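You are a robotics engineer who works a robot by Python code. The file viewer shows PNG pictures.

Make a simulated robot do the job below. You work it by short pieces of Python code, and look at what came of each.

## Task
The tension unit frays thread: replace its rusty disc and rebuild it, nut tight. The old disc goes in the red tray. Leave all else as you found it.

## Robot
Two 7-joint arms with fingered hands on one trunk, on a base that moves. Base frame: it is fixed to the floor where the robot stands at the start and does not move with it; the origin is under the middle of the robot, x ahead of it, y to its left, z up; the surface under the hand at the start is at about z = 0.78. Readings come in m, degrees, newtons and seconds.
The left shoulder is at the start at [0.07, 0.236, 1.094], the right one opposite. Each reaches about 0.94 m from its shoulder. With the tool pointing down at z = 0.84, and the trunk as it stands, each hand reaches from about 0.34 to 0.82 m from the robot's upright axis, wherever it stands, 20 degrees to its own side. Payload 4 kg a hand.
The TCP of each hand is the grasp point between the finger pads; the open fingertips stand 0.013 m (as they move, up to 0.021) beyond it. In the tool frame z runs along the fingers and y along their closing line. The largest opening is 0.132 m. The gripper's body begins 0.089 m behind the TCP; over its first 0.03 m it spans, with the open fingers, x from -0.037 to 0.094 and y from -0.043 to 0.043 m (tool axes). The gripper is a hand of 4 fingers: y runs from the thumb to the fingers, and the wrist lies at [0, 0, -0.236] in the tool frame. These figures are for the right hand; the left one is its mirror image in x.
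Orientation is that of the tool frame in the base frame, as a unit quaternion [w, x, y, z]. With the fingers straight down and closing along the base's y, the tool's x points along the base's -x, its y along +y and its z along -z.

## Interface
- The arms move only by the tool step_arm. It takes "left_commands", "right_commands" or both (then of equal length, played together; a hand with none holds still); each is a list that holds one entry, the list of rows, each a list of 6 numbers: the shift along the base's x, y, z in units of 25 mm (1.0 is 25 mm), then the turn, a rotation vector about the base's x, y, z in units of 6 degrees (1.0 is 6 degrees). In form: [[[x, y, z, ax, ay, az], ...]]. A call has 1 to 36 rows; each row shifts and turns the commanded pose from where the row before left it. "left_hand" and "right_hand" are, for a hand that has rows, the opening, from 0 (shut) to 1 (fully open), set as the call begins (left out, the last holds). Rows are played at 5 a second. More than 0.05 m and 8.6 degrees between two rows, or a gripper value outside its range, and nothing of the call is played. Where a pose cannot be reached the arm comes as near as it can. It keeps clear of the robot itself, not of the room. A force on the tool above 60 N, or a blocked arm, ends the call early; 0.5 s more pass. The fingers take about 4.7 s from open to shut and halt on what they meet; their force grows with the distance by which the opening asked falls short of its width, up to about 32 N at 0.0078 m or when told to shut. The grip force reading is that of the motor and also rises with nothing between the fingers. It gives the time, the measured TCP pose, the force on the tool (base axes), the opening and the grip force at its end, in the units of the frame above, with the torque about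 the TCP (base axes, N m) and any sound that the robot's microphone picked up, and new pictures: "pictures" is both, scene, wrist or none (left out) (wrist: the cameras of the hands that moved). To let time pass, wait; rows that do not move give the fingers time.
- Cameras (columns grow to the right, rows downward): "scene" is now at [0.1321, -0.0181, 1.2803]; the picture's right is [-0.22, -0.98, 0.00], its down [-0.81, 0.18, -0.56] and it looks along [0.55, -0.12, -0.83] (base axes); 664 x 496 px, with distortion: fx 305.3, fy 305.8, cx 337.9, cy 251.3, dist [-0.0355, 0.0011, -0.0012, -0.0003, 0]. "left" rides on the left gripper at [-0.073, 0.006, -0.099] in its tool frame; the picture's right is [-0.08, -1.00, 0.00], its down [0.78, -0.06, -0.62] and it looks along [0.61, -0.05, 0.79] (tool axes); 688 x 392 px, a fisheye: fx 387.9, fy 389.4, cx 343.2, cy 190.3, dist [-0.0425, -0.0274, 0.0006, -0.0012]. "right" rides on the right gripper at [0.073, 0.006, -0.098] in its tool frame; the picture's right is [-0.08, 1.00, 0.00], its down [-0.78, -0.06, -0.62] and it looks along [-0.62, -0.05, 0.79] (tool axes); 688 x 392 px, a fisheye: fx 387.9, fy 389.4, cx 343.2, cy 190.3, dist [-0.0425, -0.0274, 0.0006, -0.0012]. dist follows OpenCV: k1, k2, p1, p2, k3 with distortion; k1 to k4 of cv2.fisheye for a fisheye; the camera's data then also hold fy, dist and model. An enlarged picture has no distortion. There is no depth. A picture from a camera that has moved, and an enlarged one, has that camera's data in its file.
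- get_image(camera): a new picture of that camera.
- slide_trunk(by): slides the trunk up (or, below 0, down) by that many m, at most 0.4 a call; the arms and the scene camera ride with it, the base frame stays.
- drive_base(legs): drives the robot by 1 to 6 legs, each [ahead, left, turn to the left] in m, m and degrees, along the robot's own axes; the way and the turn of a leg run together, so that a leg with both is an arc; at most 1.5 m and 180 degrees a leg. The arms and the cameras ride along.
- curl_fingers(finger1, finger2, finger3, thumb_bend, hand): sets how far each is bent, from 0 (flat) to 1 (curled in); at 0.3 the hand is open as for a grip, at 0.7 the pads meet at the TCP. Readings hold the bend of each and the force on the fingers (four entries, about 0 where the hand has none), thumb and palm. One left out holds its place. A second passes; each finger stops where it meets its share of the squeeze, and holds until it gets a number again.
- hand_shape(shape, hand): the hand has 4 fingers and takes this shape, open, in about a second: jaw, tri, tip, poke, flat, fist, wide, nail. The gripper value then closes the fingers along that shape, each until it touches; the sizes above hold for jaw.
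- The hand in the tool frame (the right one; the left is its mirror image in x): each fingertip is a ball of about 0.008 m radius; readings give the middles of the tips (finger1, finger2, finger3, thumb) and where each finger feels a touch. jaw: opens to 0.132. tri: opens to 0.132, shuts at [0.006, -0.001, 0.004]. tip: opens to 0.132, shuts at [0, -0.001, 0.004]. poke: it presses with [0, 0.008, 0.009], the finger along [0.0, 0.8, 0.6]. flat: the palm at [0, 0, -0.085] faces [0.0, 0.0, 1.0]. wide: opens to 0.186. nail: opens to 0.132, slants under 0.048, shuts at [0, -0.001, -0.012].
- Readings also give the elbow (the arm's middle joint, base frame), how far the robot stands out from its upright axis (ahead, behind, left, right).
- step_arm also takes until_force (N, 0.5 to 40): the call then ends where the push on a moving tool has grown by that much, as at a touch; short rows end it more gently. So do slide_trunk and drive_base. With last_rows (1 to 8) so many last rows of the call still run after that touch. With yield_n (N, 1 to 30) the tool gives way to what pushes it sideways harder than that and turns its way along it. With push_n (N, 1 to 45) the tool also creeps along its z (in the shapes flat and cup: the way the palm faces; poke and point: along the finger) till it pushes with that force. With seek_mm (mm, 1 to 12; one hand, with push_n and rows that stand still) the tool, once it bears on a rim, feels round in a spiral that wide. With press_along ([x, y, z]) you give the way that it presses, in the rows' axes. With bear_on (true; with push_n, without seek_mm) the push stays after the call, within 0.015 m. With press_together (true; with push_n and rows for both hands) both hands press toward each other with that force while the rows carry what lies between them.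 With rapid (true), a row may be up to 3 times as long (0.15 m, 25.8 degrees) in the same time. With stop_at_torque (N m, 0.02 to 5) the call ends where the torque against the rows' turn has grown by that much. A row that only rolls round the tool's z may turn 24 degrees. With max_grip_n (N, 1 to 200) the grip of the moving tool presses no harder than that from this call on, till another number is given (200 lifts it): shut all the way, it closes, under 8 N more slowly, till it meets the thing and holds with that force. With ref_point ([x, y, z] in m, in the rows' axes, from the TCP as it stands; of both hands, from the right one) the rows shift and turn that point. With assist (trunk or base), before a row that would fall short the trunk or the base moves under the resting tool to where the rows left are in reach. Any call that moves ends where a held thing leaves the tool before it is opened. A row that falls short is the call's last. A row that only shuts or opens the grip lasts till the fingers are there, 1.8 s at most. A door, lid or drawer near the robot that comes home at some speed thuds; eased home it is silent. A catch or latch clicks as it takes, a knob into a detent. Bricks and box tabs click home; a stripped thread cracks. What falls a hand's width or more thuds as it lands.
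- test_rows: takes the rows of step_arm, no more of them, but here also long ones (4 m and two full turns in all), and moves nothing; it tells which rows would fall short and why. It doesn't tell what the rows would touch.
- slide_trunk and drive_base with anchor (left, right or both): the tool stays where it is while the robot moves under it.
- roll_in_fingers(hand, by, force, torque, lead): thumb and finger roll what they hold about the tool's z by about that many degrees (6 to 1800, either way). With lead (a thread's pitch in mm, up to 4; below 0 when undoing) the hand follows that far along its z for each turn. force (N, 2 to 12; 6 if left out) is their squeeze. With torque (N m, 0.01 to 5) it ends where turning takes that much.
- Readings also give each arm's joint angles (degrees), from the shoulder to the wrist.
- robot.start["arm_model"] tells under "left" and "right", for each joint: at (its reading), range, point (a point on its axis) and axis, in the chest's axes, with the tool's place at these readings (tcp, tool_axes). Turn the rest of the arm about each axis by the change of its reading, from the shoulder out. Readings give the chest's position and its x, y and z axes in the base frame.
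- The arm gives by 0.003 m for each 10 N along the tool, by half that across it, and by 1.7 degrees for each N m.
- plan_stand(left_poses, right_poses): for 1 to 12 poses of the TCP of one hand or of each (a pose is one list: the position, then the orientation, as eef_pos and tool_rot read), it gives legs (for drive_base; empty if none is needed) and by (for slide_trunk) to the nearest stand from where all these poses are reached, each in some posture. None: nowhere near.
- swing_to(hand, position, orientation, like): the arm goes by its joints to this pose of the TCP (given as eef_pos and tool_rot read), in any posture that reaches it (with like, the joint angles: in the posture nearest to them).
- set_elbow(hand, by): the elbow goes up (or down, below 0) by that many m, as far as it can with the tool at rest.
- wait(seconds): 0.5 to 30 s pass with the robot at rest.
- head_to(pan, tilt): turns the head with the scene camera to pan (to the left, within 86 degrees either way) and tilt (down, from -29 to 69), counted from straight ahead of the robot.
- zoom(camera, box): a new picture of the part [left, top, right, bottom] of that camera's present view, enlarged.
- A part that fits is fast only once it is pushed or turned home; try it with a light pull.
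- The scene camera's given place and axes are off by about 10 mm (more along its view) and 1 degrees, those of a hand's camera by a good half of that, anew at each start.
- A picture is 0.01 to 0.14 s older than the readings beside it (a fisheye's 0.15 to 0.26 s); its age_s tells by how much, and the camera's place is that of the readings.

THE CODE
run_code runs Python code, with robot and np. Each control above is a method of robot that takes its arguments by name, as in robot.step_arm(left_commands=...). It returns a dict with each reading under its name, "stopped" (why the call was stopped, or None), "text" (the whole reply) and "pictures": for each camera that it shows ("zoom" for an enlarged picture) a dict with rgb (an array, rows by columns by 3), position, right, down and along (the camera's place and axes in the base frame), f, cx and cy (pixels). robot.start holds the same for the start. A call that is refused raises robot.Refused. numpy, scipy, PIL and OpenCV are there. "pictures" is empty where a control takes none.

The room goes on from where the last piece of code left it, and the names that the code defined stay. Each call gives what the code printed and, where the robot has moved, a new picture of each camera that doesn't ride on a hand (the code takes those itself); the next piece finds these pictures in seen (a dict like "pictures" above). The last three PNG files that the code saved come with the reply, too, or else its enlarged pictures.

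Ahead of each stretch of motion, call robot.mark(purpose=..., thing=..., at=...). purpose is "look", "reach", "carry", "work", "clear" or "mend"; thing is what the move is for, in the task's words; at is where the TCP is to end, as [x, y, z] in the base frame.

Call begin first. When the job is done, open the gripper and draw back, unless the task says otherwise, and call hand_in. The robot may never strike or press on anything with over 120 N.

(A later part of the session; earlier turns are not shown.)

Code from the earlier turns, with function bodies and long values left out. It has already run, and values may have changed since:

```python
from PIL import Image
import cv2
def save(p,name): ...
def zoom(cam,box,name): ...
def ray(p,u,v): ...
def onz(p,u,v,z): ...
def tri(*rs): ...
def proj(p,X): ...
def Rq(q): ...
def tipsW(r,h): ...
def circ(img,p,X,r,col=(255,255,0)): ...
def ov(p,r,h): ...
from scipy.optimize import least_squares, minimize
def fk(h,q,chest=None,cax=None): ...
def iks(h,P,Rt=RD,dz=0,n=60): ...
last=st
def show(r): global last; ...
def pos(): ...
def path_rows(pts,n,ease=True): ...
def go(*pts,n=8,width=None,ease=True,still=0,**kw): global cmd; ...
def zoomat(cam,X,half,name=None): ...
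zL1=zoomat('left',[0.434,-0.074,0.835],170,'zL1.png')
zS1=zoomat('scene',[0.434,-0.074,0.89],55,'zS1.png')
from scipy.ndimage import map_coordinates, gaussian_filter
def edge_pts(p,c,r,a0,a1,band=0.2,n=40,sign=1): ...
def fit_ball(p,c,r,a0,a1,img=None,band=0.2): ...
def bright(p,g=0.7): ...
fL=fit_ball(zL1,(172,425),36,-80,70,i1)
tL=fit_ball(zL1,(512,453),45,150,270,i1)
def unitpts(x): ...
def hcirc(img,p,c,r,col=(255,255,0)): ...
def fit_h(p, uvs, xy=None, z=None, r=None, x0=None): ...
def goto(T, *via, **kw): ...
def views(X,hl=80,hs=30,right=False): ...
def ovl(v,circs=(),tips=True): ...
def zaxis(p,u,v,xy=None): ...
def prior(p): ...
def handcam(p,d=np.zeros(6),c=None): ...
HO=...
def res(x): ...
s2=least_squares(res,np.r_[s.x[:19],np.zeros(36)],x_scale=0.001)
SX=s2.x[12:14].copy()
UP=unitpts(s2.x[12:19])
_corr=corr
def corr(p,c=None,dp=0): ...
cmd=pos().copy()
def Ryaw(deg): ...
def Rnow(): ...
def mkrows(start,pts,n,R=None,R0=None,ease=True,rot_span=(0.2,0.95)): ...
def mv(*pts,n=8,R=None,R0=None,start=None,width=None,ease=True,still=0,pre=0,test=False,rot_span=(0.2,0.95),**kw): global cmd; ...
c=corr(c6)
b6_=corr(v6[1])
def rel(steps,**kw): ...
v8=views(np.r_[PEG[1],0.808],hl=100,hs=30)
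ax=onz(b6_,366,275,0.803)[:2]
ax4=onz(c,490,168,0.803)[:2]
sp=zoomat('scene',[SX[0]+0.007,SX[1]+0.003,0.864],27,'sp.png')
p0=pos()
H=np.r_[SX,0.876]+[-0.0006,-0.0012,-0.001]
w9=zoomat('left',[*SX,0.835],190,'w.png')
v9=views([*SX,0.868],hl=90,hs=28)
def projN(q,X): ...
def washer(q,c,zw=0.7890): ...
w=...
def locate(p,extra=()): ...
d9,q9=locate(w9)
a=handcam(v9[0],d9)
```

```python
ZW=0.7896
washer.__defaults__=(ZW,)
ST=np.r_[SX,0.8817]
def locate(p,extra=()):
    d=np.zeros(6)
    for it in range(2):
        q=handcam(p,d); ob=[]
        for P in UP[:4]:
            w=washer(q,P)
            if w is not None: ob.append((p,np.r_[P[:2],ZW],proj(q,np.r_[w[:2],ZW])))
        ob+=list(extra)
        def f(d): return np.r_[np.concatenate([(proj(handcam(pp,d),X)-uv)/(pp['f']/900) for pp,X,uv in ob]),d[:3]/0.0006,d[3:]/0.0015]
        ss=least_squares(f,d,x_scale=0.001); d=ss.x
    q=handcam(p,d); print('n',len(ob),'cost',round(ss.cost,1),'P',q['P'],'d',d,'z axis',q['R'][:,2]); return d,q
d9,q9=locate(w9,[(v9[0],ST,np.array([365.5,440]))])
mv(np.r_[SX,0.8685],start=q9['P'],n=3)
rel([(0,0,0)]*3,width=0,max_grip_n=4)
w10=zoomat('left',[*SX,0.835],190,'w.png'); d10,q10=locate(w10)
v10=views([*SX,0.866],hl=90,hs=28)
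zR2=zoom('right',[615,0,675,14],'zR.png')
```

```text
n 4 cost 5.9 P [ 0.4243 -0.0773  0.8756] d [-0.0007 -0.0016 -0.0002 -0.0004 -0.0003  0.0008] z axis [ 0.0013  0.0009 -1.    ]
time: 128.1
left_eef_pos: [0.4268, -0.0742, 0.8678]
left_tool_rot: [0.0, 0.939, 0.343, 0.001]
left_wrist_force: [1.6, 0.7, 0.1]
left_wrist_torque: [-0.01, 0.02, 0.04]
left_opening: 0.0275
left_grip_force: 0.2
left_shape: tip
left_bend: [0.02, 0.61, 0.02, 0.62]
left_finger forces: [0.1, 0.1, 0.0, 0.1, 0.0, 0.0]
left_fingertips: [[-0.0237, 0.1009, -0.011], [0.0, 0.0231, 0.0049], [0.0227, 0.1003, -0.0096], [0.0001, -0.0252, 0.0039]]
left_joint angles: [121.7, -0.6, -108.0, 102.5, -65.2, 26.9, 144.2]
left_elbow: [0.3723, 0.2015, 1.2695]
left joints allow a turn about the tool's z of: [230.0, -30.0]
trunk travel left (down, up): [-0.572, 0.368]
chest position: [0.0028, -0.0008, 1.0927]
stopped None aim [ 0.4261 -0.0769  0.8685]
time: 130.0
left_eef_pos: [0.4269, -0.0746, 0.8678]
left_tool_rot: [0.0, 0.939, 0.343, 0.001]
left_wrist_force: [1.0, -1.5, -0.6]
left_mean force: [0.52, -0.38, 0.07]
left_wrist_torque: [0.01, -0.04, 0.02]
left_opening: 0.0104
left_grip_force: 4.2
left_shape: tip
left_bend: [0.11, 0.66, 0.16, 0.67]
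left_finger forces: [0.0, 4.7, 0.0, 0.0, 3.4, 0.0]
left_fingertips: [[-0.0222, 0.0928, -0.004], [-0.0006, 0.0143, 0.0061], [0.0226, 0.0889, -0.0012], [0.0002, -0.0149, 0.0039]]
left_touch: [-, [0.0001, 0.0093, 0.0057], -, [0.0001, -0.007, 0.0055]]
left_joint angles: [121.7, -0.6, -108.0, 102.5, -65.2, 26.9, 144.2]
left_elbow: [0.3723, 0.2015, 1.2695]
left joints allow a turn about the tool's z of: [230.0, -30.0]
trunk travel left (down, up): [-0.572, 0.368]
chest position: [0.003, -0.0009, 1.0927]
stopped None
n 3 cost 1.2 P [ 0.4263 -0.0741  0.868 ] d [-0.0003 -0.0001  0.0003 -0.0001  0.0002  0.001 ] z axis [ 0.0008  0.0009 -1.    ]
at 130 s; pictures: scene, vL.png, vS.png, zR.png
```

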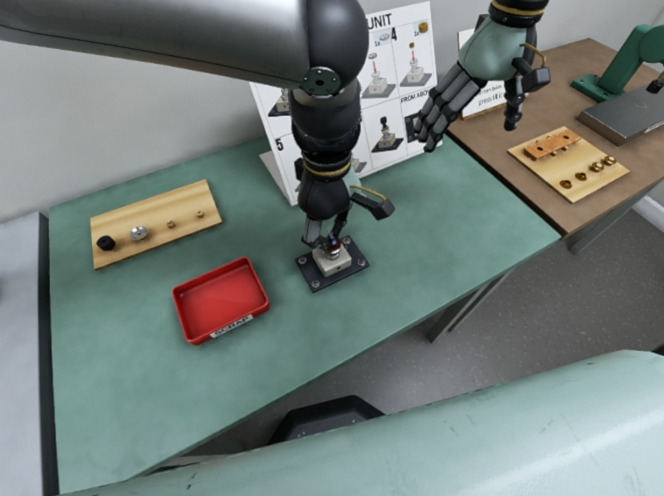

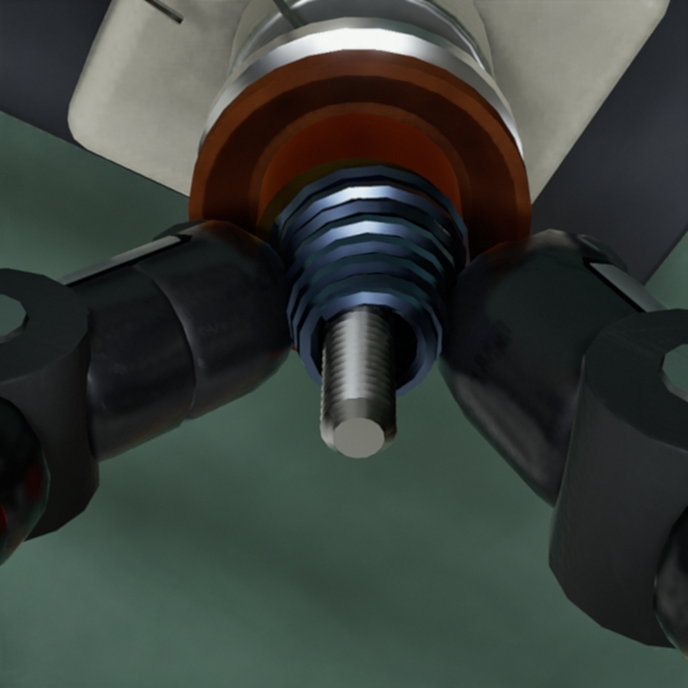

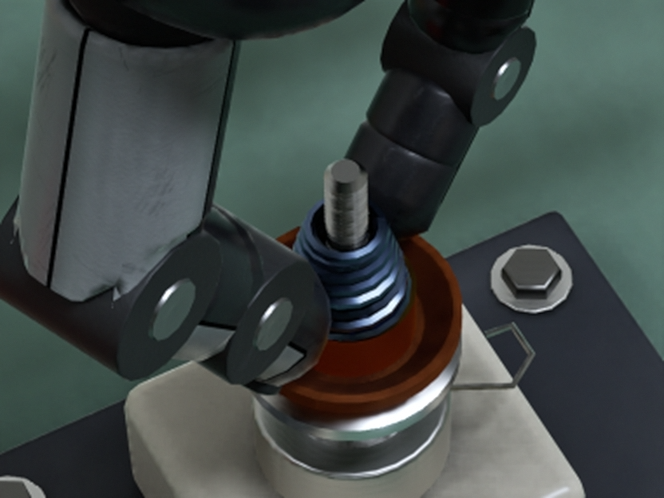

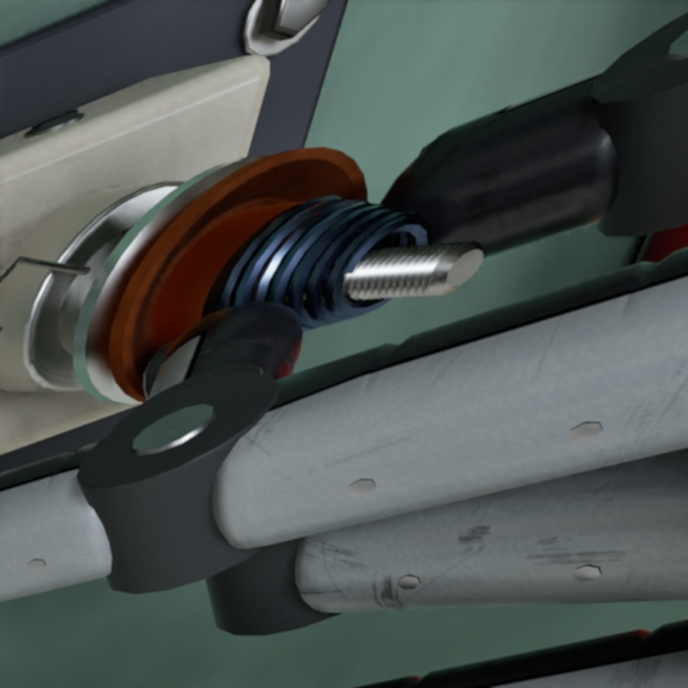

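```python
def mv(*pts,n=8,R=None,R0=None,start=None,width=None,ease=True,still=2,lead_in=(),test=False,rot_span=(0.1,0.9),**kw):
    global cmd
    s0=(pos() if start is None else np.array(start))+(np.sum(lead_in,axis=0)/1000 if len(lead_in) else 0)
    rows=[[float(x)/25 for x in s_]+[0,0,0] for s_ in lead_in]+mkrows(s0,pts,n,R,R0,ease,rot_span)+[[0]*6]*still
    if test: 
        t=robot.test_rows(left_commands=[rows])['text']
        if 'every row is in reach' not in t: raise RuntimeError(t)
    if width is not None: kw['left_hand']=float(np.clip(width/0.132,0,1))
    r=robot.step_arm(left_commands=[rows],**kw); show(r); cmd=np.array(pts[-1],float); print('stopped',r['stopped'],'aim',cmd); return r
PEG={1:np.array([0.5525,0.3401])}; PEG[2]=PEG[1]+[0.015,-0.0583]; PEG[3]=PEG[2]+[0.015,-0.0583]; PEG[4]=PEG[3]+[0.0152,-0.0583]
DOFF=np.array([0.0003,0.002,0.002])   # command minus arrival, going from the unit to the pegs
p0=q10['P']; H=np.r_[PEG[3]+[0.0005,0.0018],0.836]+DOFF
robot.mark(purpose='carry',thing='spring to a free peg',at=[float(PEG[3][0]),float(PEG[3][1]),0.811])
mv(p0+[0.005,0.01,0.06],H+[-0.005,-0.015,0.06],H,start=p0,lead_in=[(0.6,-0.8,2),(0,0,4),(0,0,5),(0,0,6),(0,0,6),(0,0,6),(0,0,5)],n=18,R=Ryaw(255),R0=Ryaw(220),test=True,still=3)
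w11=zoomat('left',np.r_[PEG[3],0.80],190,'w.png')
v11=views(np.r_[PEG[3],0.815],hl=80,hs=30)
```

```text
time: 136.5
left_eef_pos: [0.581, 0.2268, 0.8378]
left_tool_rot: [0.0, 0.792, 0.61, 0.006]
left_wrist_force: [-0.3, -0.8, -0.5]
left_mean force: [-0.2, -0.05, -0.09]
left_wrist_torque: [-0.02, 0.0, 0.0]
left_opening: 0.0102
left_grip_force: 3.0
left_shape: tip
left_bend: [0.17, 0.65, 0.18, 0.67]
left_finger forces: [0.1, 3.9, 0.1, 0.1, 3.8, 0.1]
left_fingertips: [[-0.0235, 0.0878, -0.0008], [-0.0006, 0.0143, 0.0061], [0.0224, 0.0875, -0.0011], [0.0002, -0.0149, 0.0039]]
left_touch: [-, [0.0, 0.0089, 0.0064], -, [-0.0003, -0.0071, 0.0067]]
left_joint angles: [119.8, 30.7, -127.1, 92.5, -68.0, 23.7, 133.4]
left_elbow: [0.3492, 0.3924, 1.229]
left joints allow a turn about the tool's z of: [310.0, -40.0]
trunk travel left (down, up): [-0.572, 0.368]
chest position: [0.0045, -0.0004, 1.0931]
stopped None aim [0.5833 0.2273 0.838 ]
at 136 s; pictures: scene, w.png, vL.png, vS.png
```

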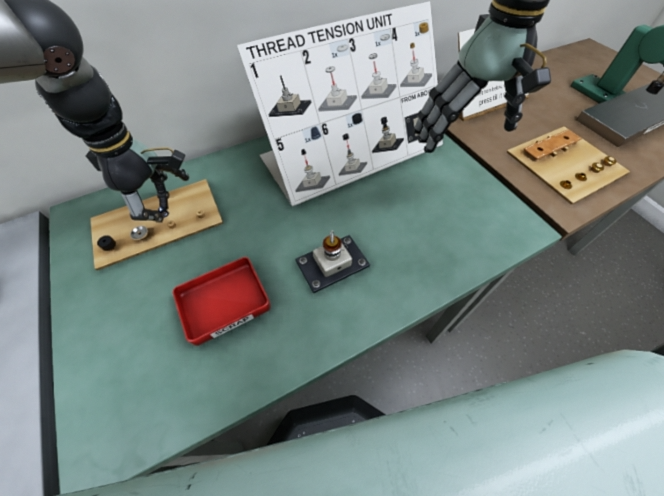

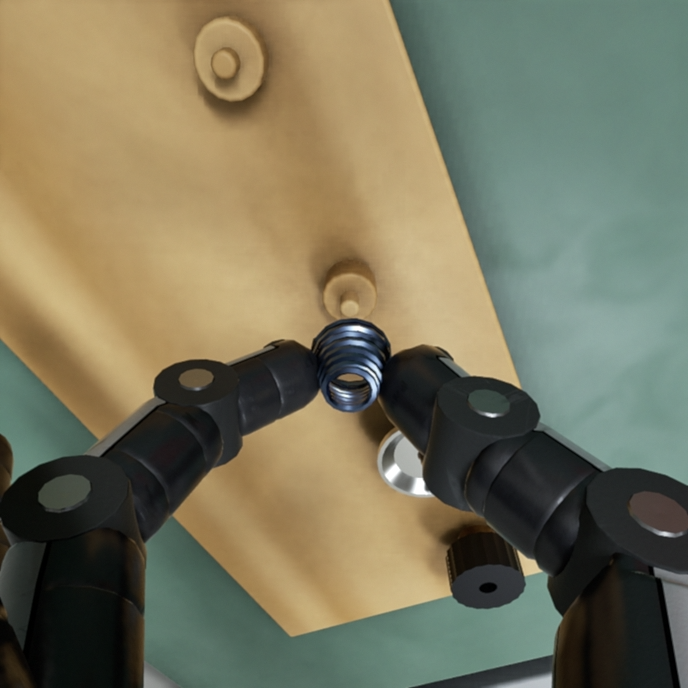

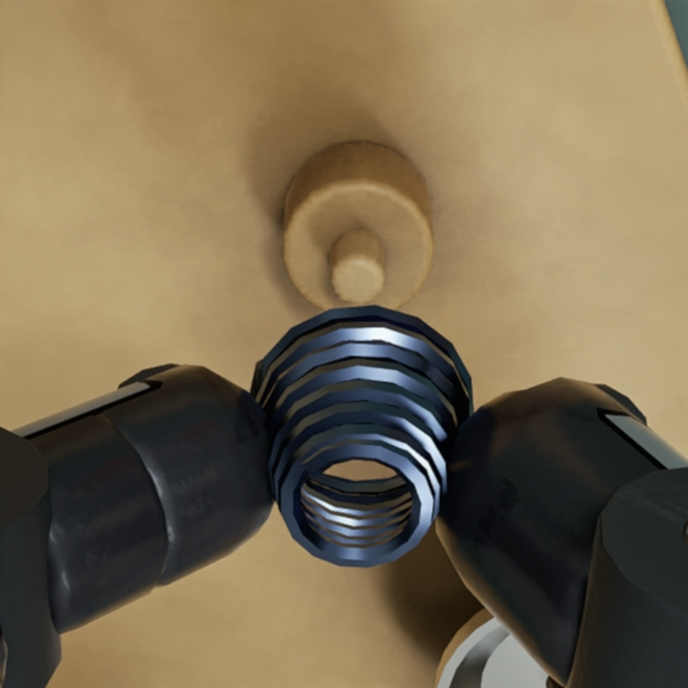

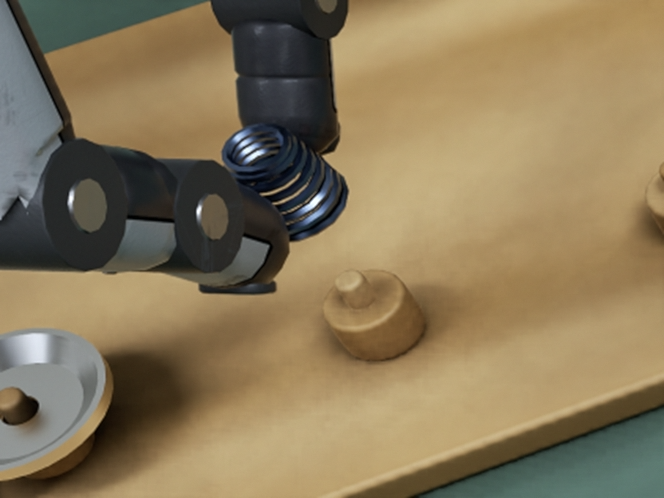

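```python
def canon(p,f=1800,cx=344,cy=450):
    k=f/p['f']; M=np.array([[k,0,cx-k*p['cx']],[0,k,cy-k*p['cy']]]); q=dict(p)
    q['rgb']=cv2.warpAffine(np.array(p['rgb']).astype(np.uint8),M,(688,688),flags=cv2.INTER_CUBIC); q['f']=f;q['cx']=cx;q['cy']=cy; return q
def cmp(*ps):
    im=np.hstack([bright(canon(p))[:,64:624] for p in ps]).copy()
    for y in range(0,688,50): im[y,::4]=(255,255,0)
    Image.fromarray(im).save('cmp.png')
cmp(v10[0],v11[0])
a=corr(v11[0]); aw=corr(w11); b=corr(v11[1]); print(a['P'],a['R'][:,2])
for z in (0.802,0.804):
    print('pin3',onz(a,358,279,z),'pin4',onz(aw,224,65,z),'nut',onz(aw,488,587,z+0.009))
print('scene',onz(b,349,279,0.803),onz(b,255,146,0.839))
print('top',fit_h(a,[(279,502),(434,502),(356,442),(356,567)],z=a['P'][2]+0.0012))
print('bot',fit_h(a,[(251,392),(473,400),(360,306),(290,325),(440,332)],z=a['P'][2]-0.0124))
a10=handcam(v10[0],d10)
print('top0',fit_h(a10,[(300,345),(437,345),(368,292)],z=a10['P'][2]+0.0012),'bot0',fit_h(a10,[(271,240),(468,243),(368,166)],z=a10['P'][2]-0.0124))
```

```text
[0.5813 0.2269 0.8383] [ 0.0089  0.0051 -0.9999]
pin3 [0.5822 0.2251 0.802 ] pin4 [0.5973 0.1665 0.802 ] nut [0.5518 0.3433 0.811 ]
pin3 [0.582  0.2241 0.804 ] pin4 [0.5968 0.1663 0.804 ] nut [0.5521 0.3403 0.813 ]
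scene [0.5822 0.2258 0.803 ] [0.5835 0.2259 0.839 ]
top (array([0.5821, 0.225 , 0.8395, 0.0059]), np.float64(0.04))
bot (array([0.5817, 0.2244, 0.8259, 0.0093]), np.float64(0.12))
top0 (array([ 0.4261, -0.0758,  0.8692,  0.0059]), np.float64(0.0)) bot0 (array([ 0.4253, -0.0765,  0.8556,  0.0092]), np.float64(0.0))
at 136 s; pictures: cmp.png
```

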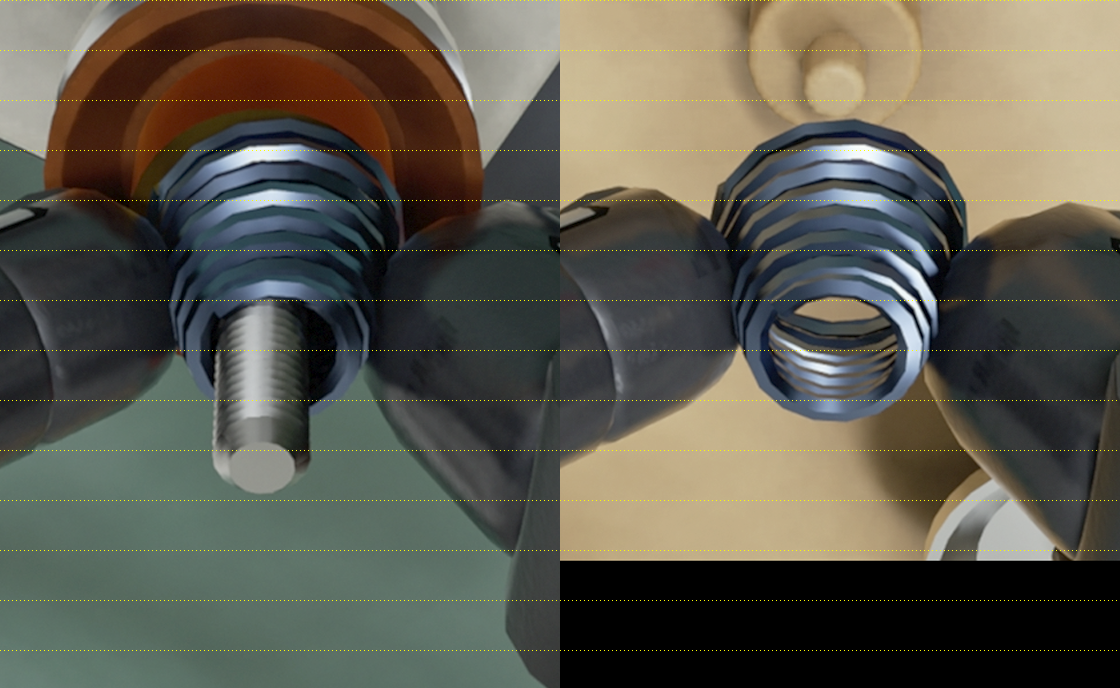

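```python
rel([(0.2,-0.1,-4),(0,0,-5),(0,0,-5),(0,0,-4),(0,0,-3),(0,0,-2.5),(0,0,-2),(0,0,-1.5),(0,0,-1.5)],until_force=2.5)
v12=views(np.r_[PEG[3],0.806],hl=80,hs=30)
w12=zoomat('left',np.r_[PEG[3],0.79],190)
print(corr(v12[0])['P'])
cmp(v11[0],v12[0])
```

```text
time: 138.7
left_eef_pos: [0.5836, 0.2243, 0.8125]
left_tool_rot: [0.0, 0.792, 0.61, 0.006]
left_wrist_force: [0.5, 0.0, 0.4]
left_wrist_torque: [0.03, 0.01, -0.03]
left_opening: 0.0101
left_grip_force: 4.1
left_shape: tip
left_bend: [0.17, 0.66, 0.18, 0.67]
left_finger forces: [0.0, 3.8, 0.0, 0.0, 4.1, 0.1]
left_fingertips: [[-0.0235, 0.0878, -0.0008], [-0.0006, 0.0143, 0.0061], [0.0224, 0.0875, -0.0011], [0.0002, -0.0149, 0.0039]]
left_touch: [-, [0.0005, 0.0097, 0.006], -, [0.0005, -0.0069, 0.0051]]
left_joint angles: [116.8, 30.6, -127.2, 91.7, -66.4, 21.5, 133.5]
left_elbow: [0.3558, 0.3904, 1.2155]
left joints allow a turn about the tool's z of: [310.0, -40.0]
trunk travel left (down, up): [-0.572, 0.368]
chest position: [0.0045, -0.0003, 1.0931]
stopped in row 8 (left hand): the force on the tool changed by as much as was asked; the commanded pose now lies on the row's line, as far along as the tool got
stopped stopped in row 8 (left hand): the force on the tool changed by as much as was asked; the commanded pose now lies on the row's line, as far along as the tool got
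[0.5838 0.225  0.8131]
at 139 s; pictures: scene, vL.png, vS.png, cmp.png
```

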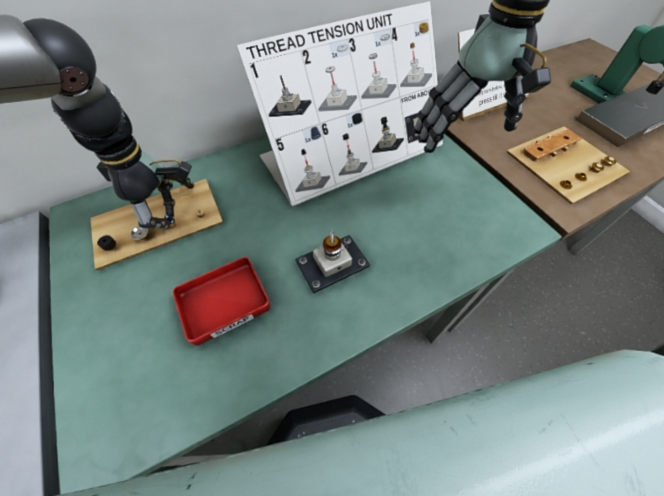

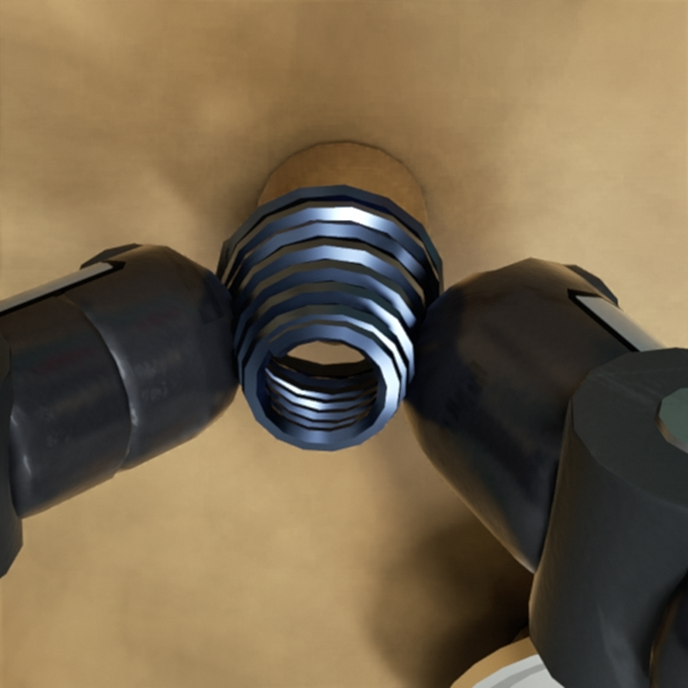

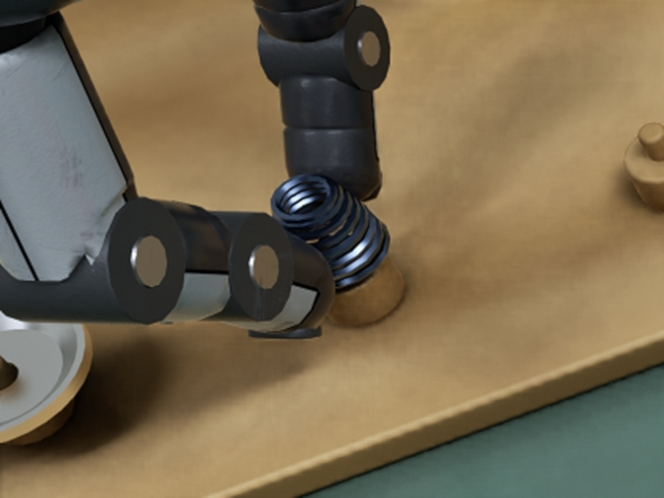

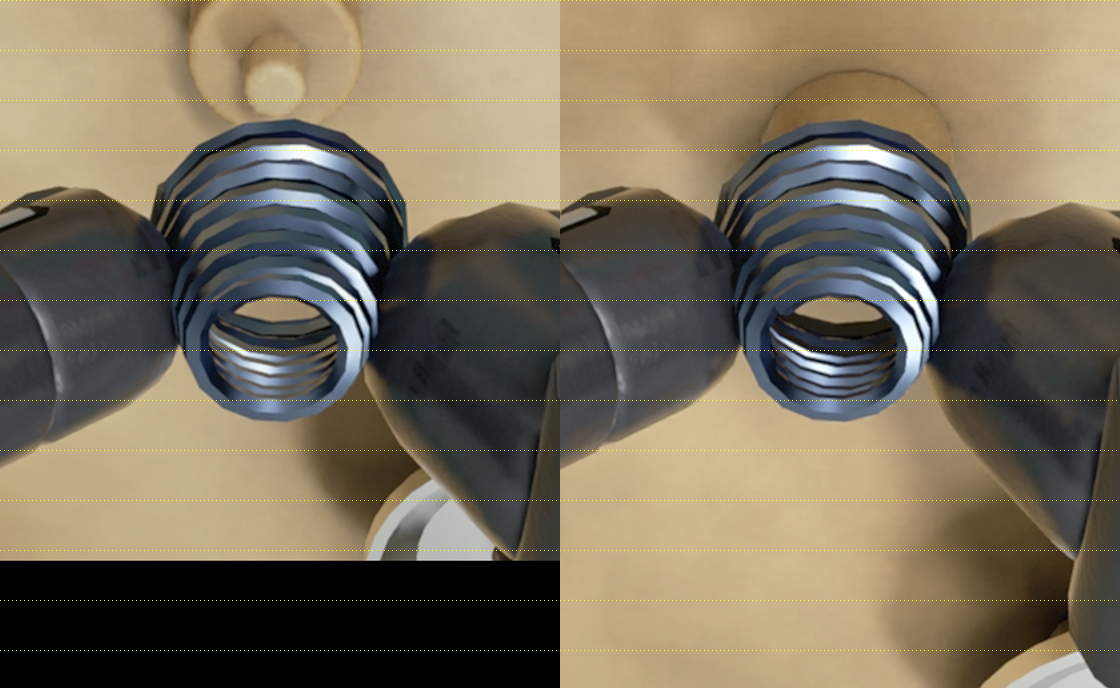

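```python
a=corr(v12[0]); print('ped',fit_h(a,[(262,192),(290,157),(343,142),(395,158),(424,200)],z=0.7885,r=0.0075),a['P'],a['R'][:,2])
print('spring top',zaxis(v12[1],303,198,np.array([0.5829,0.2258])))
robot.mark(purpose='clear',thing='spring',at=[0.583,0.225,0.84])
mv(pos()+[0,0,0.03],n=4,lead_in=[(-0.5,0,-0.5),(0,0,0),(0,0,0)],width=0.027,still=0)
robot.mark(purpose='reach',thing='brass sleeve of the tension unit',at=[float(SX[0]),float(SX[1]),0.8615])
p0=pos(); H=np.r_[SX,0.869]+[0.0008,-0.003,0]
mv(p0+[-0.015,-0.035,0.075],H+[0.0,0.0,0.06],H+[0,0,0.03],H,n=22,R=Ryaw(220),R0=Ryaw(255),test=True)
w13=zoomat('left',[*SX,0.835],190,'w.png'); d13,q13=locate(w13)
v13=views([*SX,0.86],hl=90,hs=28)
```

```text
ped (array([0.5831, 0.2235, 0.7885, 0.0075]), np.float64(0.05)) [0.5838 0.225  0.8131] [ 0.0088  0.006  -0.9999]
spring top (array([0.5832, 0.2252, 0.8152]), [0.0006929387567201793, 0.0006929387567202283])
time: 141.4
left_eef_pos: [0.584, 0.2254, 0.8438]
left_tool_rot: [-0.001, 0.792, 0.61, 0.002]
left_wrist_force: [0.1, 0.3, 0.0]
left_wrist_torque: [0.0, -0.04, 0.02]
left_opening: 0.027
left_grip_force: 0.0
left_shape: tip
left_bend: [0.0, 0.62, 0.02, 0.62]
left_finger forces: [0.1, 0.0, 0.1, 0.0, 0.0, 0.0]
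left_fingertips: [[-0.0233, 0.1024, -0.0119], [-0.0004, 0.0216, 0.0054], [0.0233, 0.1006, -0.0102], [0.0006, -0.023, 0.0036]]
left_joint angles: [119.5, 30.3, -126.0, 90.9, -69.6, 24.5, 132.2]
left_elbow: [0.3506, 0.3882, 1.2292]
left joints allow a turn about the tool's z of: [310.0, -40.0]
trunk travel left (down, up): [-0.572, 0.368]
chest position: [0.0044, -0.0004, 1.0931]
stopped None aim [0.5836 0.2243 0.8425]
time: 146.8
left_eef_pos: [0.4261, -0.0808, 0.87]
left_tool_rot: [-0.001, 0.939, 0.343, 0.0]
left_wrist_force: [-0.7, -0.2, -0.4]
left_mean force: [-0.03, 0.21, 0.04]
left_wrist_torque: [0.01, 0.0, 0.02]
left_opening: 0.027
left_grip_force: 0.1
left_shape: tip
left_bend: [0.0, 0.62, 0.02, 0.62]
left_finger forces: [0.0, 0.0, 0.0, 0.1, 0.1, 0.0]
left_fingertips: [[-0.0233, 0.1024, -0.0119], [-0.0004, 0.0216, 0.0054], [0.0233, 0.1006, -0.0102], [0.0006, -0.023, 0.0036]]
left_joint angles: [121.9, -1.7, -108.1, 101.4, -64.9, 27.5, 144.3]
left_elbow: [0.3687, 0.1972, 1.268]
left joints allow a turn about the tool's z of: [220.0, -30.0]
trunk travel left (down, up): [-0.572, 0.368]
chest position: [0.0025, -0.0016, 1.0933]
stopped None aim [ 0.4269 -0.0799  0.869 ]
n 3 cost 2.2 P [ 0.426 -0.08   0.869] d [-0.0007  0.0008 -0.0002  0.0004  0.0004  0.0006] z axis [-0.0018  0.0027 -1.    ]
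at 147 s; pictures: scene, w.png, vL.png, vS.png
```

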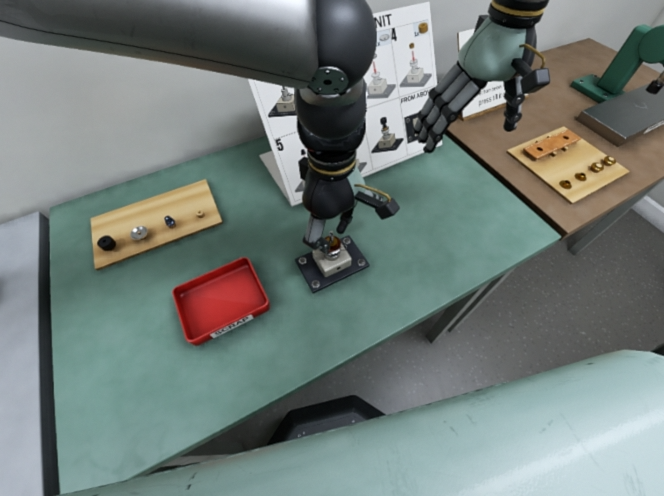

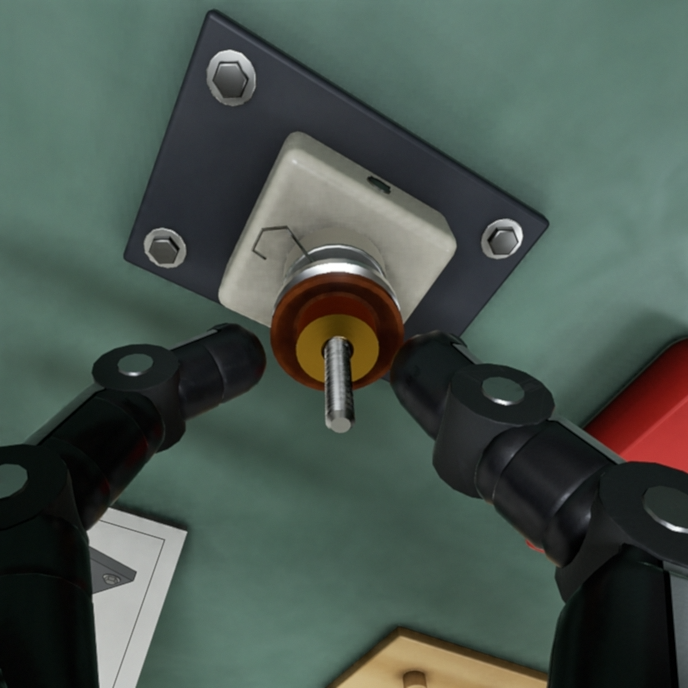

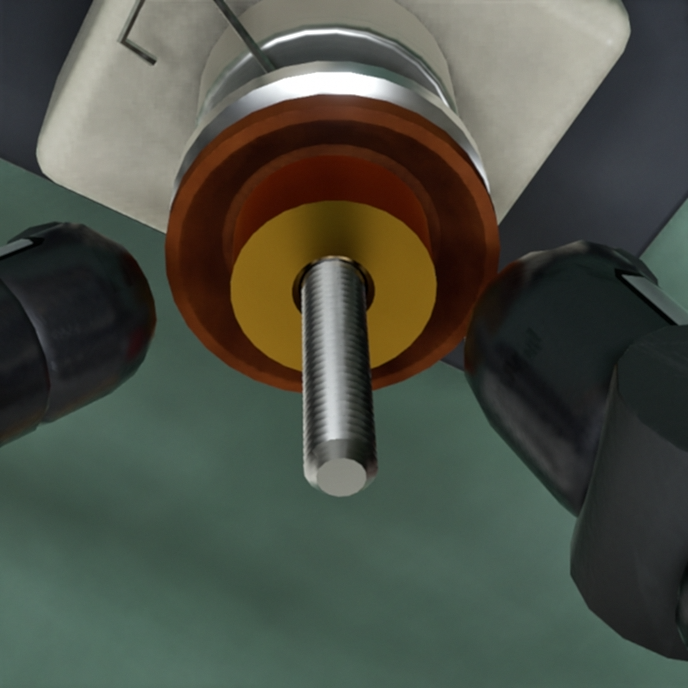

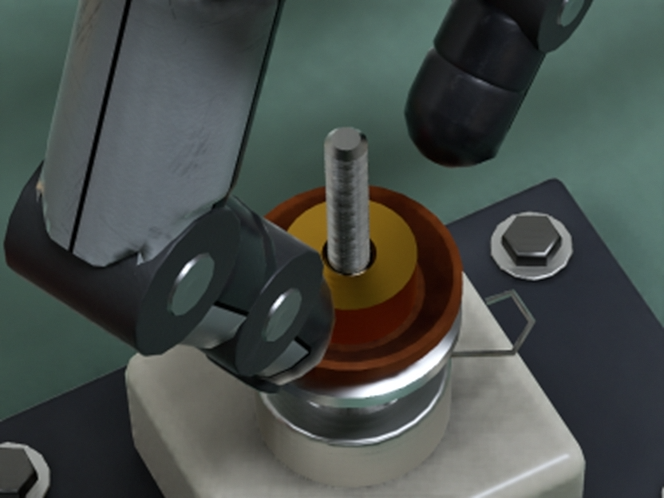

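```python
def here(z=0.86,hl=90,hs=28):
    w=zoomat('left',[*SX,0.835],190); d,q=locate(w); v=views([*SX,z],hl=hl,hs=hs)
    print('stud in tool mm',(q['R'].T@(np.r_[SX,q['P'][2]]-q['P'])*1000).round(2),'world',((SX-q['P'][:2])*1000).round(2))
    return w,d,q,v
rel([(0,1.5,-1.5),(0.1,1.0,-2),(0,0,-1.5),(0,0,0)])
h14=here()
```

```text
time: 147.9
left_eef_pos: [0.4255, -0.0776, 0.8653]
left_tool_rot: [-0.001, 0.939, 0.343, 0.0]
left_wrist_force: [0.6, -0.3, 0.1]
left_wrist_torque: [0.0, -0.02, 0.01]
left_opening: 0.027
left_grip_force: 0.1
left_shape: tip
left_bend: [0.0, 0.62, 0.02, 0.62]
left_finger forces: [0.0, 0.1, 0.0, 0.0, 0.0, 0.1]
left_fingertips: [[-0.0233, 0.1024, -0.0119], [-0.0004, 0.0216, 0.0054], [0.0233, 0.1006, -0.0102], [0.0006, -0.023, 0.0036]]
left_joint angles: [121.4, -1.3, -108.4, 102.0, -64.8, 26.7, 144.4]
left_elbow: [0.372, 0.1952, 1.2672]
left joints allow a turn about the tool's z of: [220.0, -30.0]
trunk travel left (down, up): [-0.572, 0.368]
chest position: [0.0025, -0.0015, 1.0933]
stopped None
n 3 cost 1.6 P [ 0.4254 -0.0767  0.8645] d [-0.0002  0.0004 -0.0003  0.0001  0.0002  0.001 ] z axis [-0.0011  0.0022 -1.    ]
stud in tool mm [ 0.39  0.58 -0.  ] world [ 0.67 -0.19]
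at 148 s; pictures: scene, vL.png, vS.png
```

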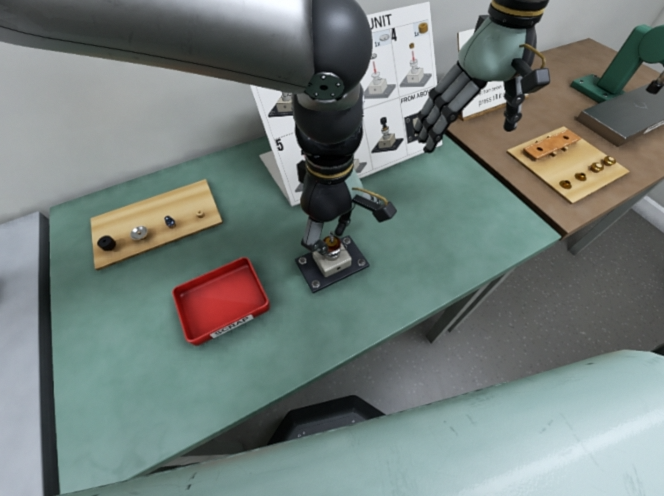

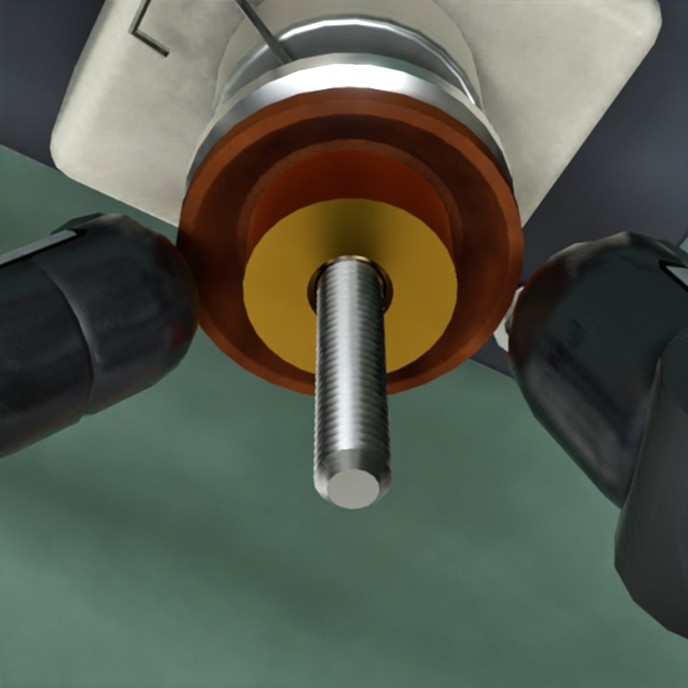

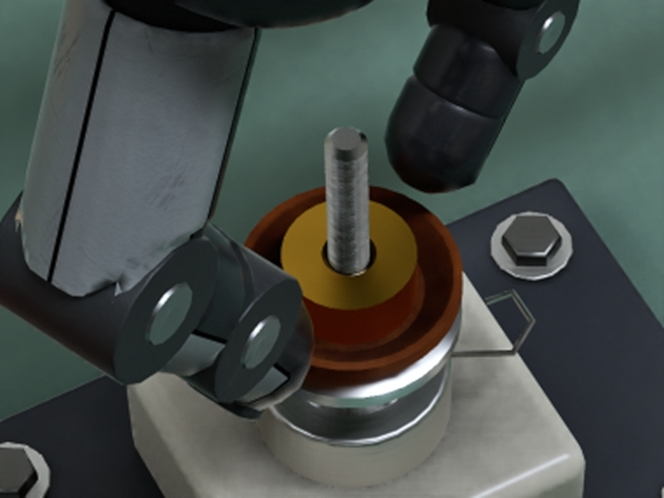

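```python
rel([(0.7,-0.2,-1.3),(0.1,0,-1),(0,0,-1),(0,0,0)],width=0.023,until_force=2)
rel([(0,0,0)]*3,width=0,max_grip_n=4)
h15=here()
zR2=zoom('right',[615,0,675,14],'zR.png')
```

```text
time: 149.2
left_eef_pos: [0.4275, -0.0778, 0.8602]
left_tool_rot: [-0.001, 0.939, 0.343, 0.0]
left_wrist_force: [0.0, -0.8, -0.5]
left_wrist_torque: [0.04, 0.03, -0.01]
left_opening: 0.0247
left_grip_force: 0.2
left_shape: tip
left_bend: [0.01, 0.63, 0.03, 0.63]
left_finger forces: [0.0, 0.1, 0.1, 0.0, 0.2, 0.1]
left_fingertips: [[-0.0234, 0.1019, -0.0123], [0.0, 0.0188, 0.0052], [0.0229, 0.1006, -0.0103], [-0.0004, -0.0206, 0.0032]]
left_joint angles: [120.9, -1.5, -108.7, 101.7, -64.6, 26.4, 144.2]
left_elbow: [0.3737, 0.1957, 1.2633]
left joints allow a turn about the tool's z of: [210.0, -30.0]
trunk travel left (down, up): [-0.572, 0.368]
chest position: [0.0024, -0.0015, 1.0933]
stopped None
time: 150.8
left_eef_pos: [0.4272, -0.0786, 0.8611]
left_tool_rot: [0.0, 0.939, 0.343, 0.0]
left_wrist_force: [0.5, -1.1, 2.5]
left_mean force: [0.23, 0.22, 2.58]
left_wrist_torque: [-0.01, -0.02, 0.0]
left_opening: 0.0161
left_grip_force: 3.9
left_shape: tip
left_bend: [0.09, 0.65, 0.09, 0.65]
left_finger forces: [0.1, 5.1, 0.1, 0.0, 3.7, 0.0]
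left_fingertips: [[-0.0234, 0.0939, -0.0043], [-0.0007, 0.0163, 0.005], [0.0232, 0.0953, -0.005], [0.0003, -0.0176, 0.0029]]
left_touch: [-, [0.0012, 0.0139, 0.013], -, [0.0004, -0.0119, 0.0067]]
left_joint angles: [121.0, -1.4, -108.6, 101.7, -64.6, 26.4, 144.2]
left_elbow: [0.3737, 0.1957, 1.2633]
left joints allow a turn about the tool's z of: [210.0, -30.0]
trunk travel left (down, up): [-0.572, 0.368]
chest position: [0.0023, -0.0015, 1.0933]
stopped None
n 3 cost 1.2 P [ 0.4271 -0.0774  0.8613] d [-0.0003 -0.      0.0005  0.      0.0003  0.0007] z axis [-0.0001  0.0006 -1.    ]
stud in tool mm [-0.41 -1.05  0.  ] world [-0.99  0.54]
at 151 s; pictures: scene, vL.png, vS.png, zR.png
```

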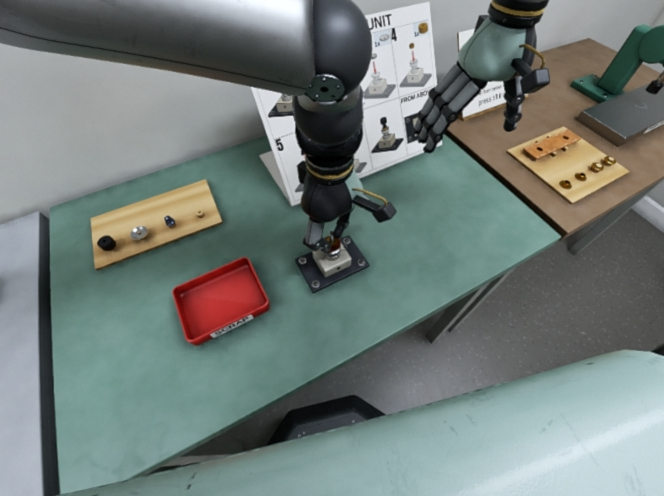

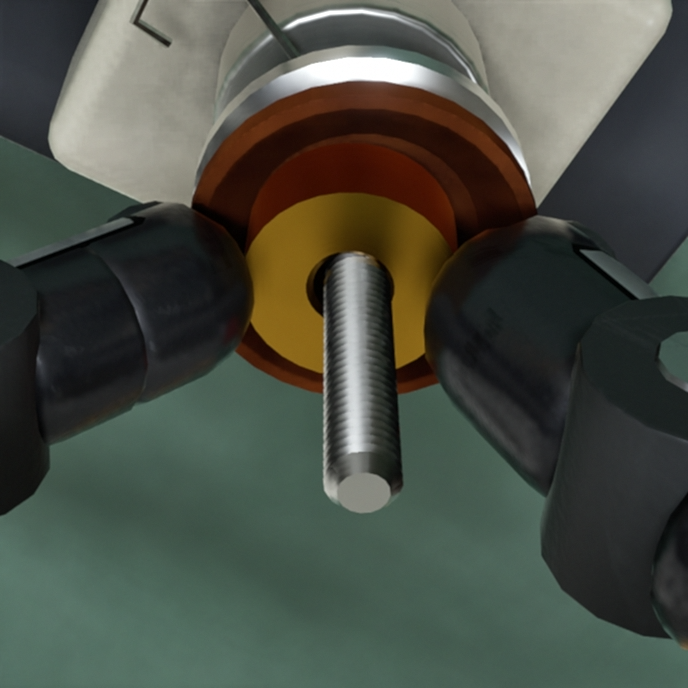

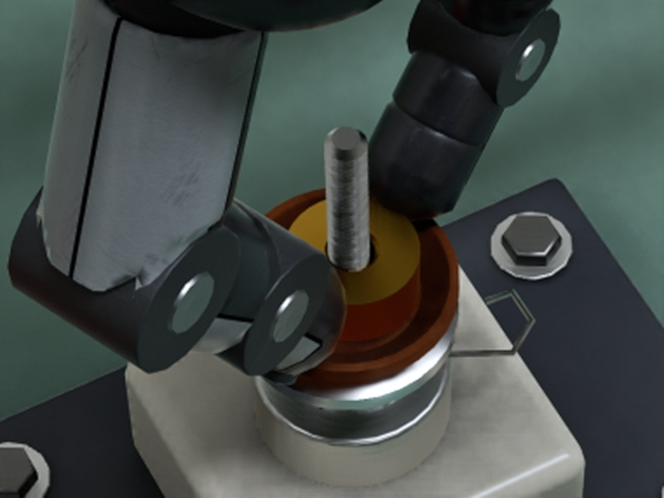

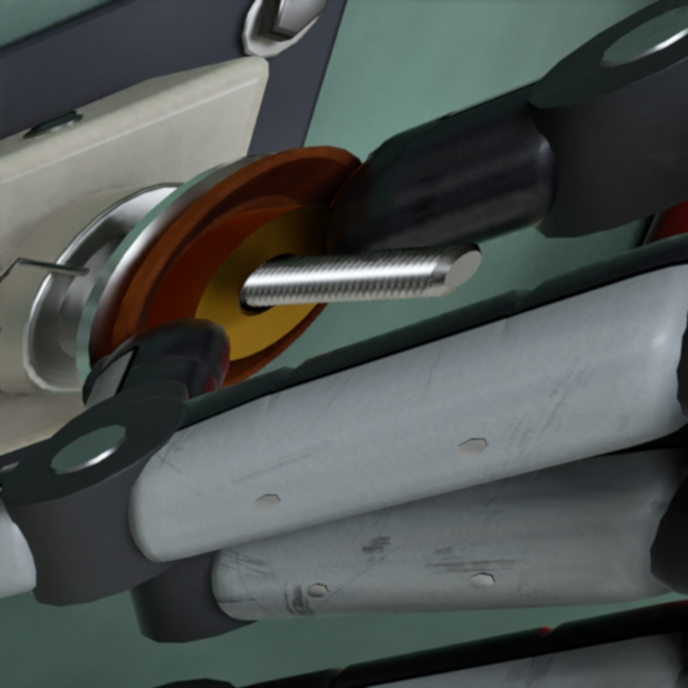

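```python
robot.mark(purpose='carry',thing='brass sleeve to a free peg',at=[0.5975,0.166,0.815])
rel([(-0.4,0.3,1.5),(0,0,2.5),(0,0,3),(0,0,3),(0,0,2),(0,0,0)])
h16=here(0.868)
cmp(h15[3][0],h16[3][0])
zR2=zoom('right',[615,0,675,14],'zR.png')
```

```text
time: 152.0
left_eef_pos: [0.4282, -0.0788, 0.8704]
left_tool_rot: [-0.001, 0.939, 0.343, 0.0]
left_wrist_force: [-0.3, 0.3, 0.9]
left_wrist_torque: [-0.03, -0.01, 0.01]
left_opening: 0.0089
left_grip_force: 0.1
left_shape: tip
left_bend: [0.07, 0.69, 0.05, 0.67]
left_finger forces: [0.1, 0.0, 0.1, 0.0, 0.1, 0.0]
left_fingertips: [[-0.0235, 0.0967, -0.0075], [0.0001, 0.011, 0.0058], [0.0222, 0.0984, -0.0083], [0.0, -0.0144, 0.0033]]
left_joint angles: [121.8, -1.3, -107.9, 101.3, -65.3, 27.6, 143.8]
left_elbow: [0.37, 0.1982, 1.2679]
left joints allow a turn about the tool's z of: [220.0, -30.0]
trunk travel left (down, up): [-0.572, 0.368]
chest position: [0.0024, -0.0014, 1.0933]
stopped in row 5 (left hand): the held thing left the tool; the commanded pose is now the measured one
stopped stopped in row 5 (left hand): the held thing left the tool; the commanded pose is now the measured one
n 3 cost 1.8 P [ 0.4277 -0.0776  0.871 ] d [-0.0003  0.0003  0.0005  0.0001  0.0003  0.0009] z axis [-0.0021  0.002  -1.    ]
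stud in tool mm [-0.79 -1.59  0.  ] world [-1.63  0.71]
at 152 s; pictures: scene, vS.png, cmp.png, zR.png
```

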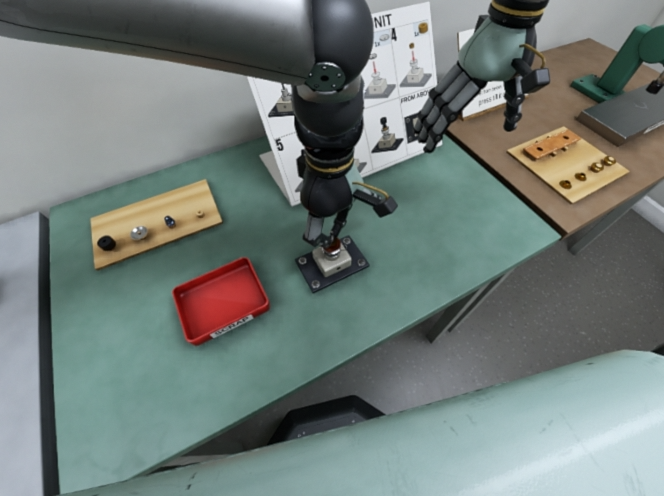

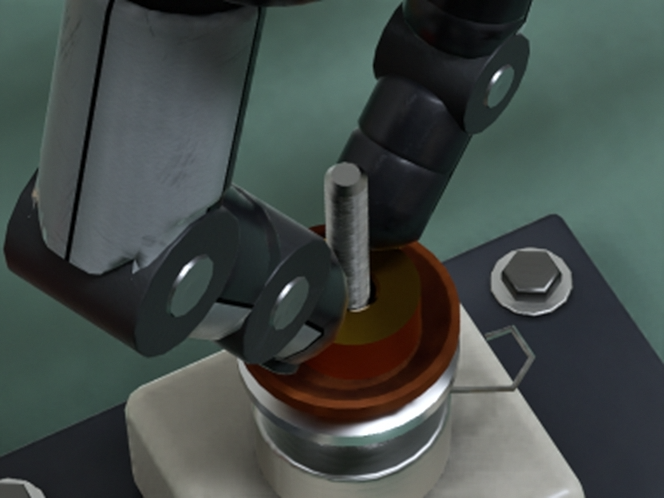

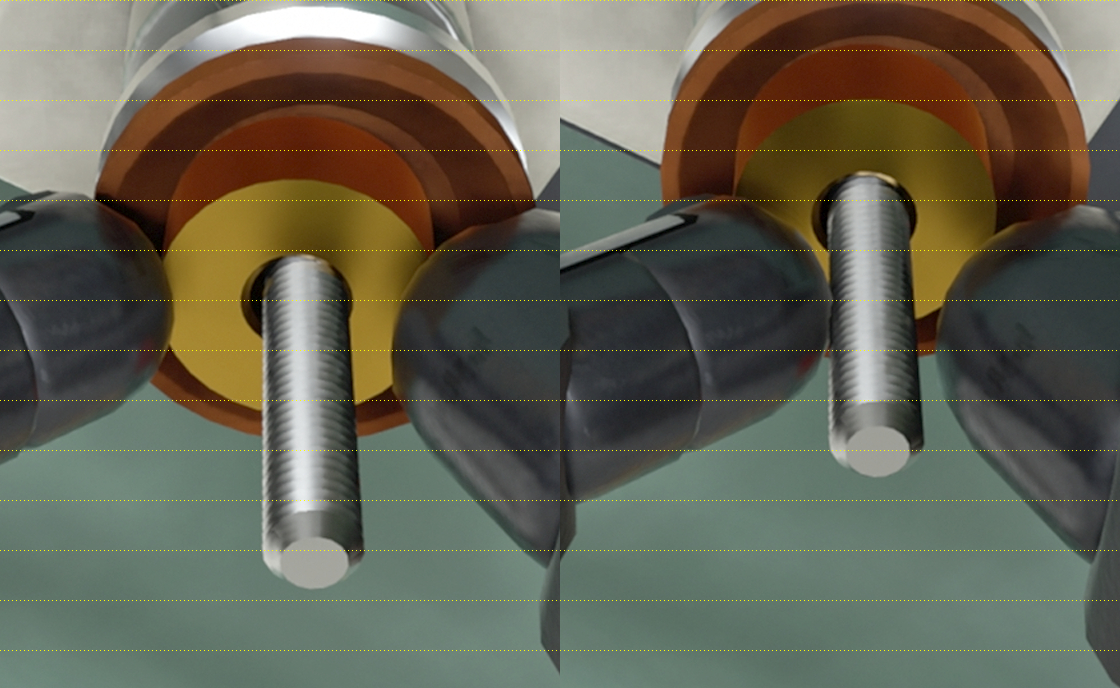

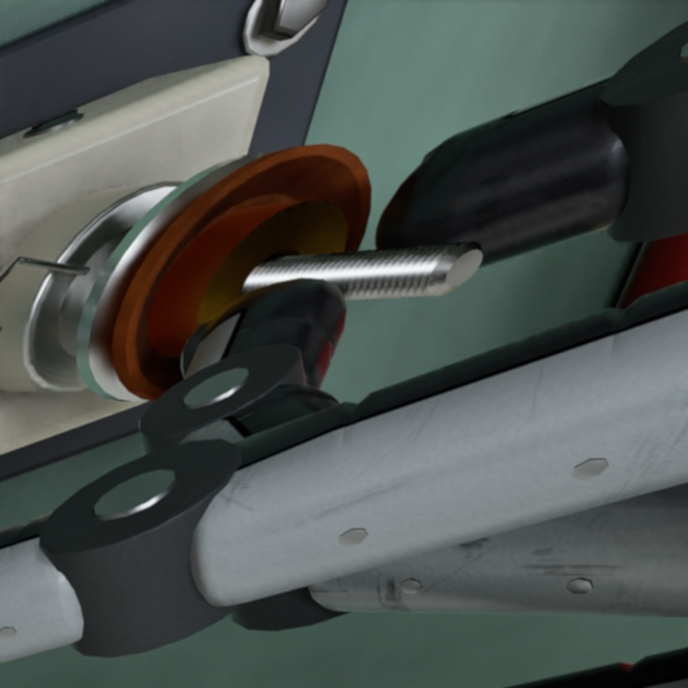

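```python
def tool_ray(q,u,v,P,R):
    o,d=ray(q,u,v); return R.T@(o-P),R.T@d
def onx(o,d,x): return o+d*(x-o[0])/d[0]
qa=handcam(zL1,s2.x[25:31]); qb=_corr(zS1,dp=s2.x[49:52]); P,R=qa['P'],qa['R']
for nm,ua,ub in(('finger DIP',(56,440),(131,171)),('thumb DIP',(596,476),(483,102))):
    A=tool_ray(qa,*ua,P,R);B=tool_ray(qb,*ub,P,R); M=np.array([-1,1,1]); print(nm,tri(A,(B[0]*M,B[1]*M)))
print('tips',onx(*tool_ray(qa,*fL[:2],P,R),0),onx(*tool_ray(qa,*tL[:2],P,R),0))
def tl(p,u,v,x):
    q=handcam(p); return onx(*tool_ray(q,u,v,q['P'],q['R']),x)
n1=zoom('scene',[405,122,450,160],'n1.png')
n2=zoom('right',[635,0,675,10],'n2.png')
n3=zoomat('left',tipsW(last,'left')[1]+[0.004,-0.005,0],55); Image.fromarray(bright(n3,0.5)).save('n3.png')
```

```text
finger DIP (array([-0.0079,  0.0467, -0.0116]), [0.00010656407059050134, 0.00010656407059048951])
thumb DIP (array([-0.0107, -0.041 , -0.0173]), [0.00037981818716222834, 0.0003798181871622433])
tips [0.     0.0325 0.0048] [ 0.     -0.0346  0.0034]
at 152 s; pictures: n1.png, n2.png, n3.png
```

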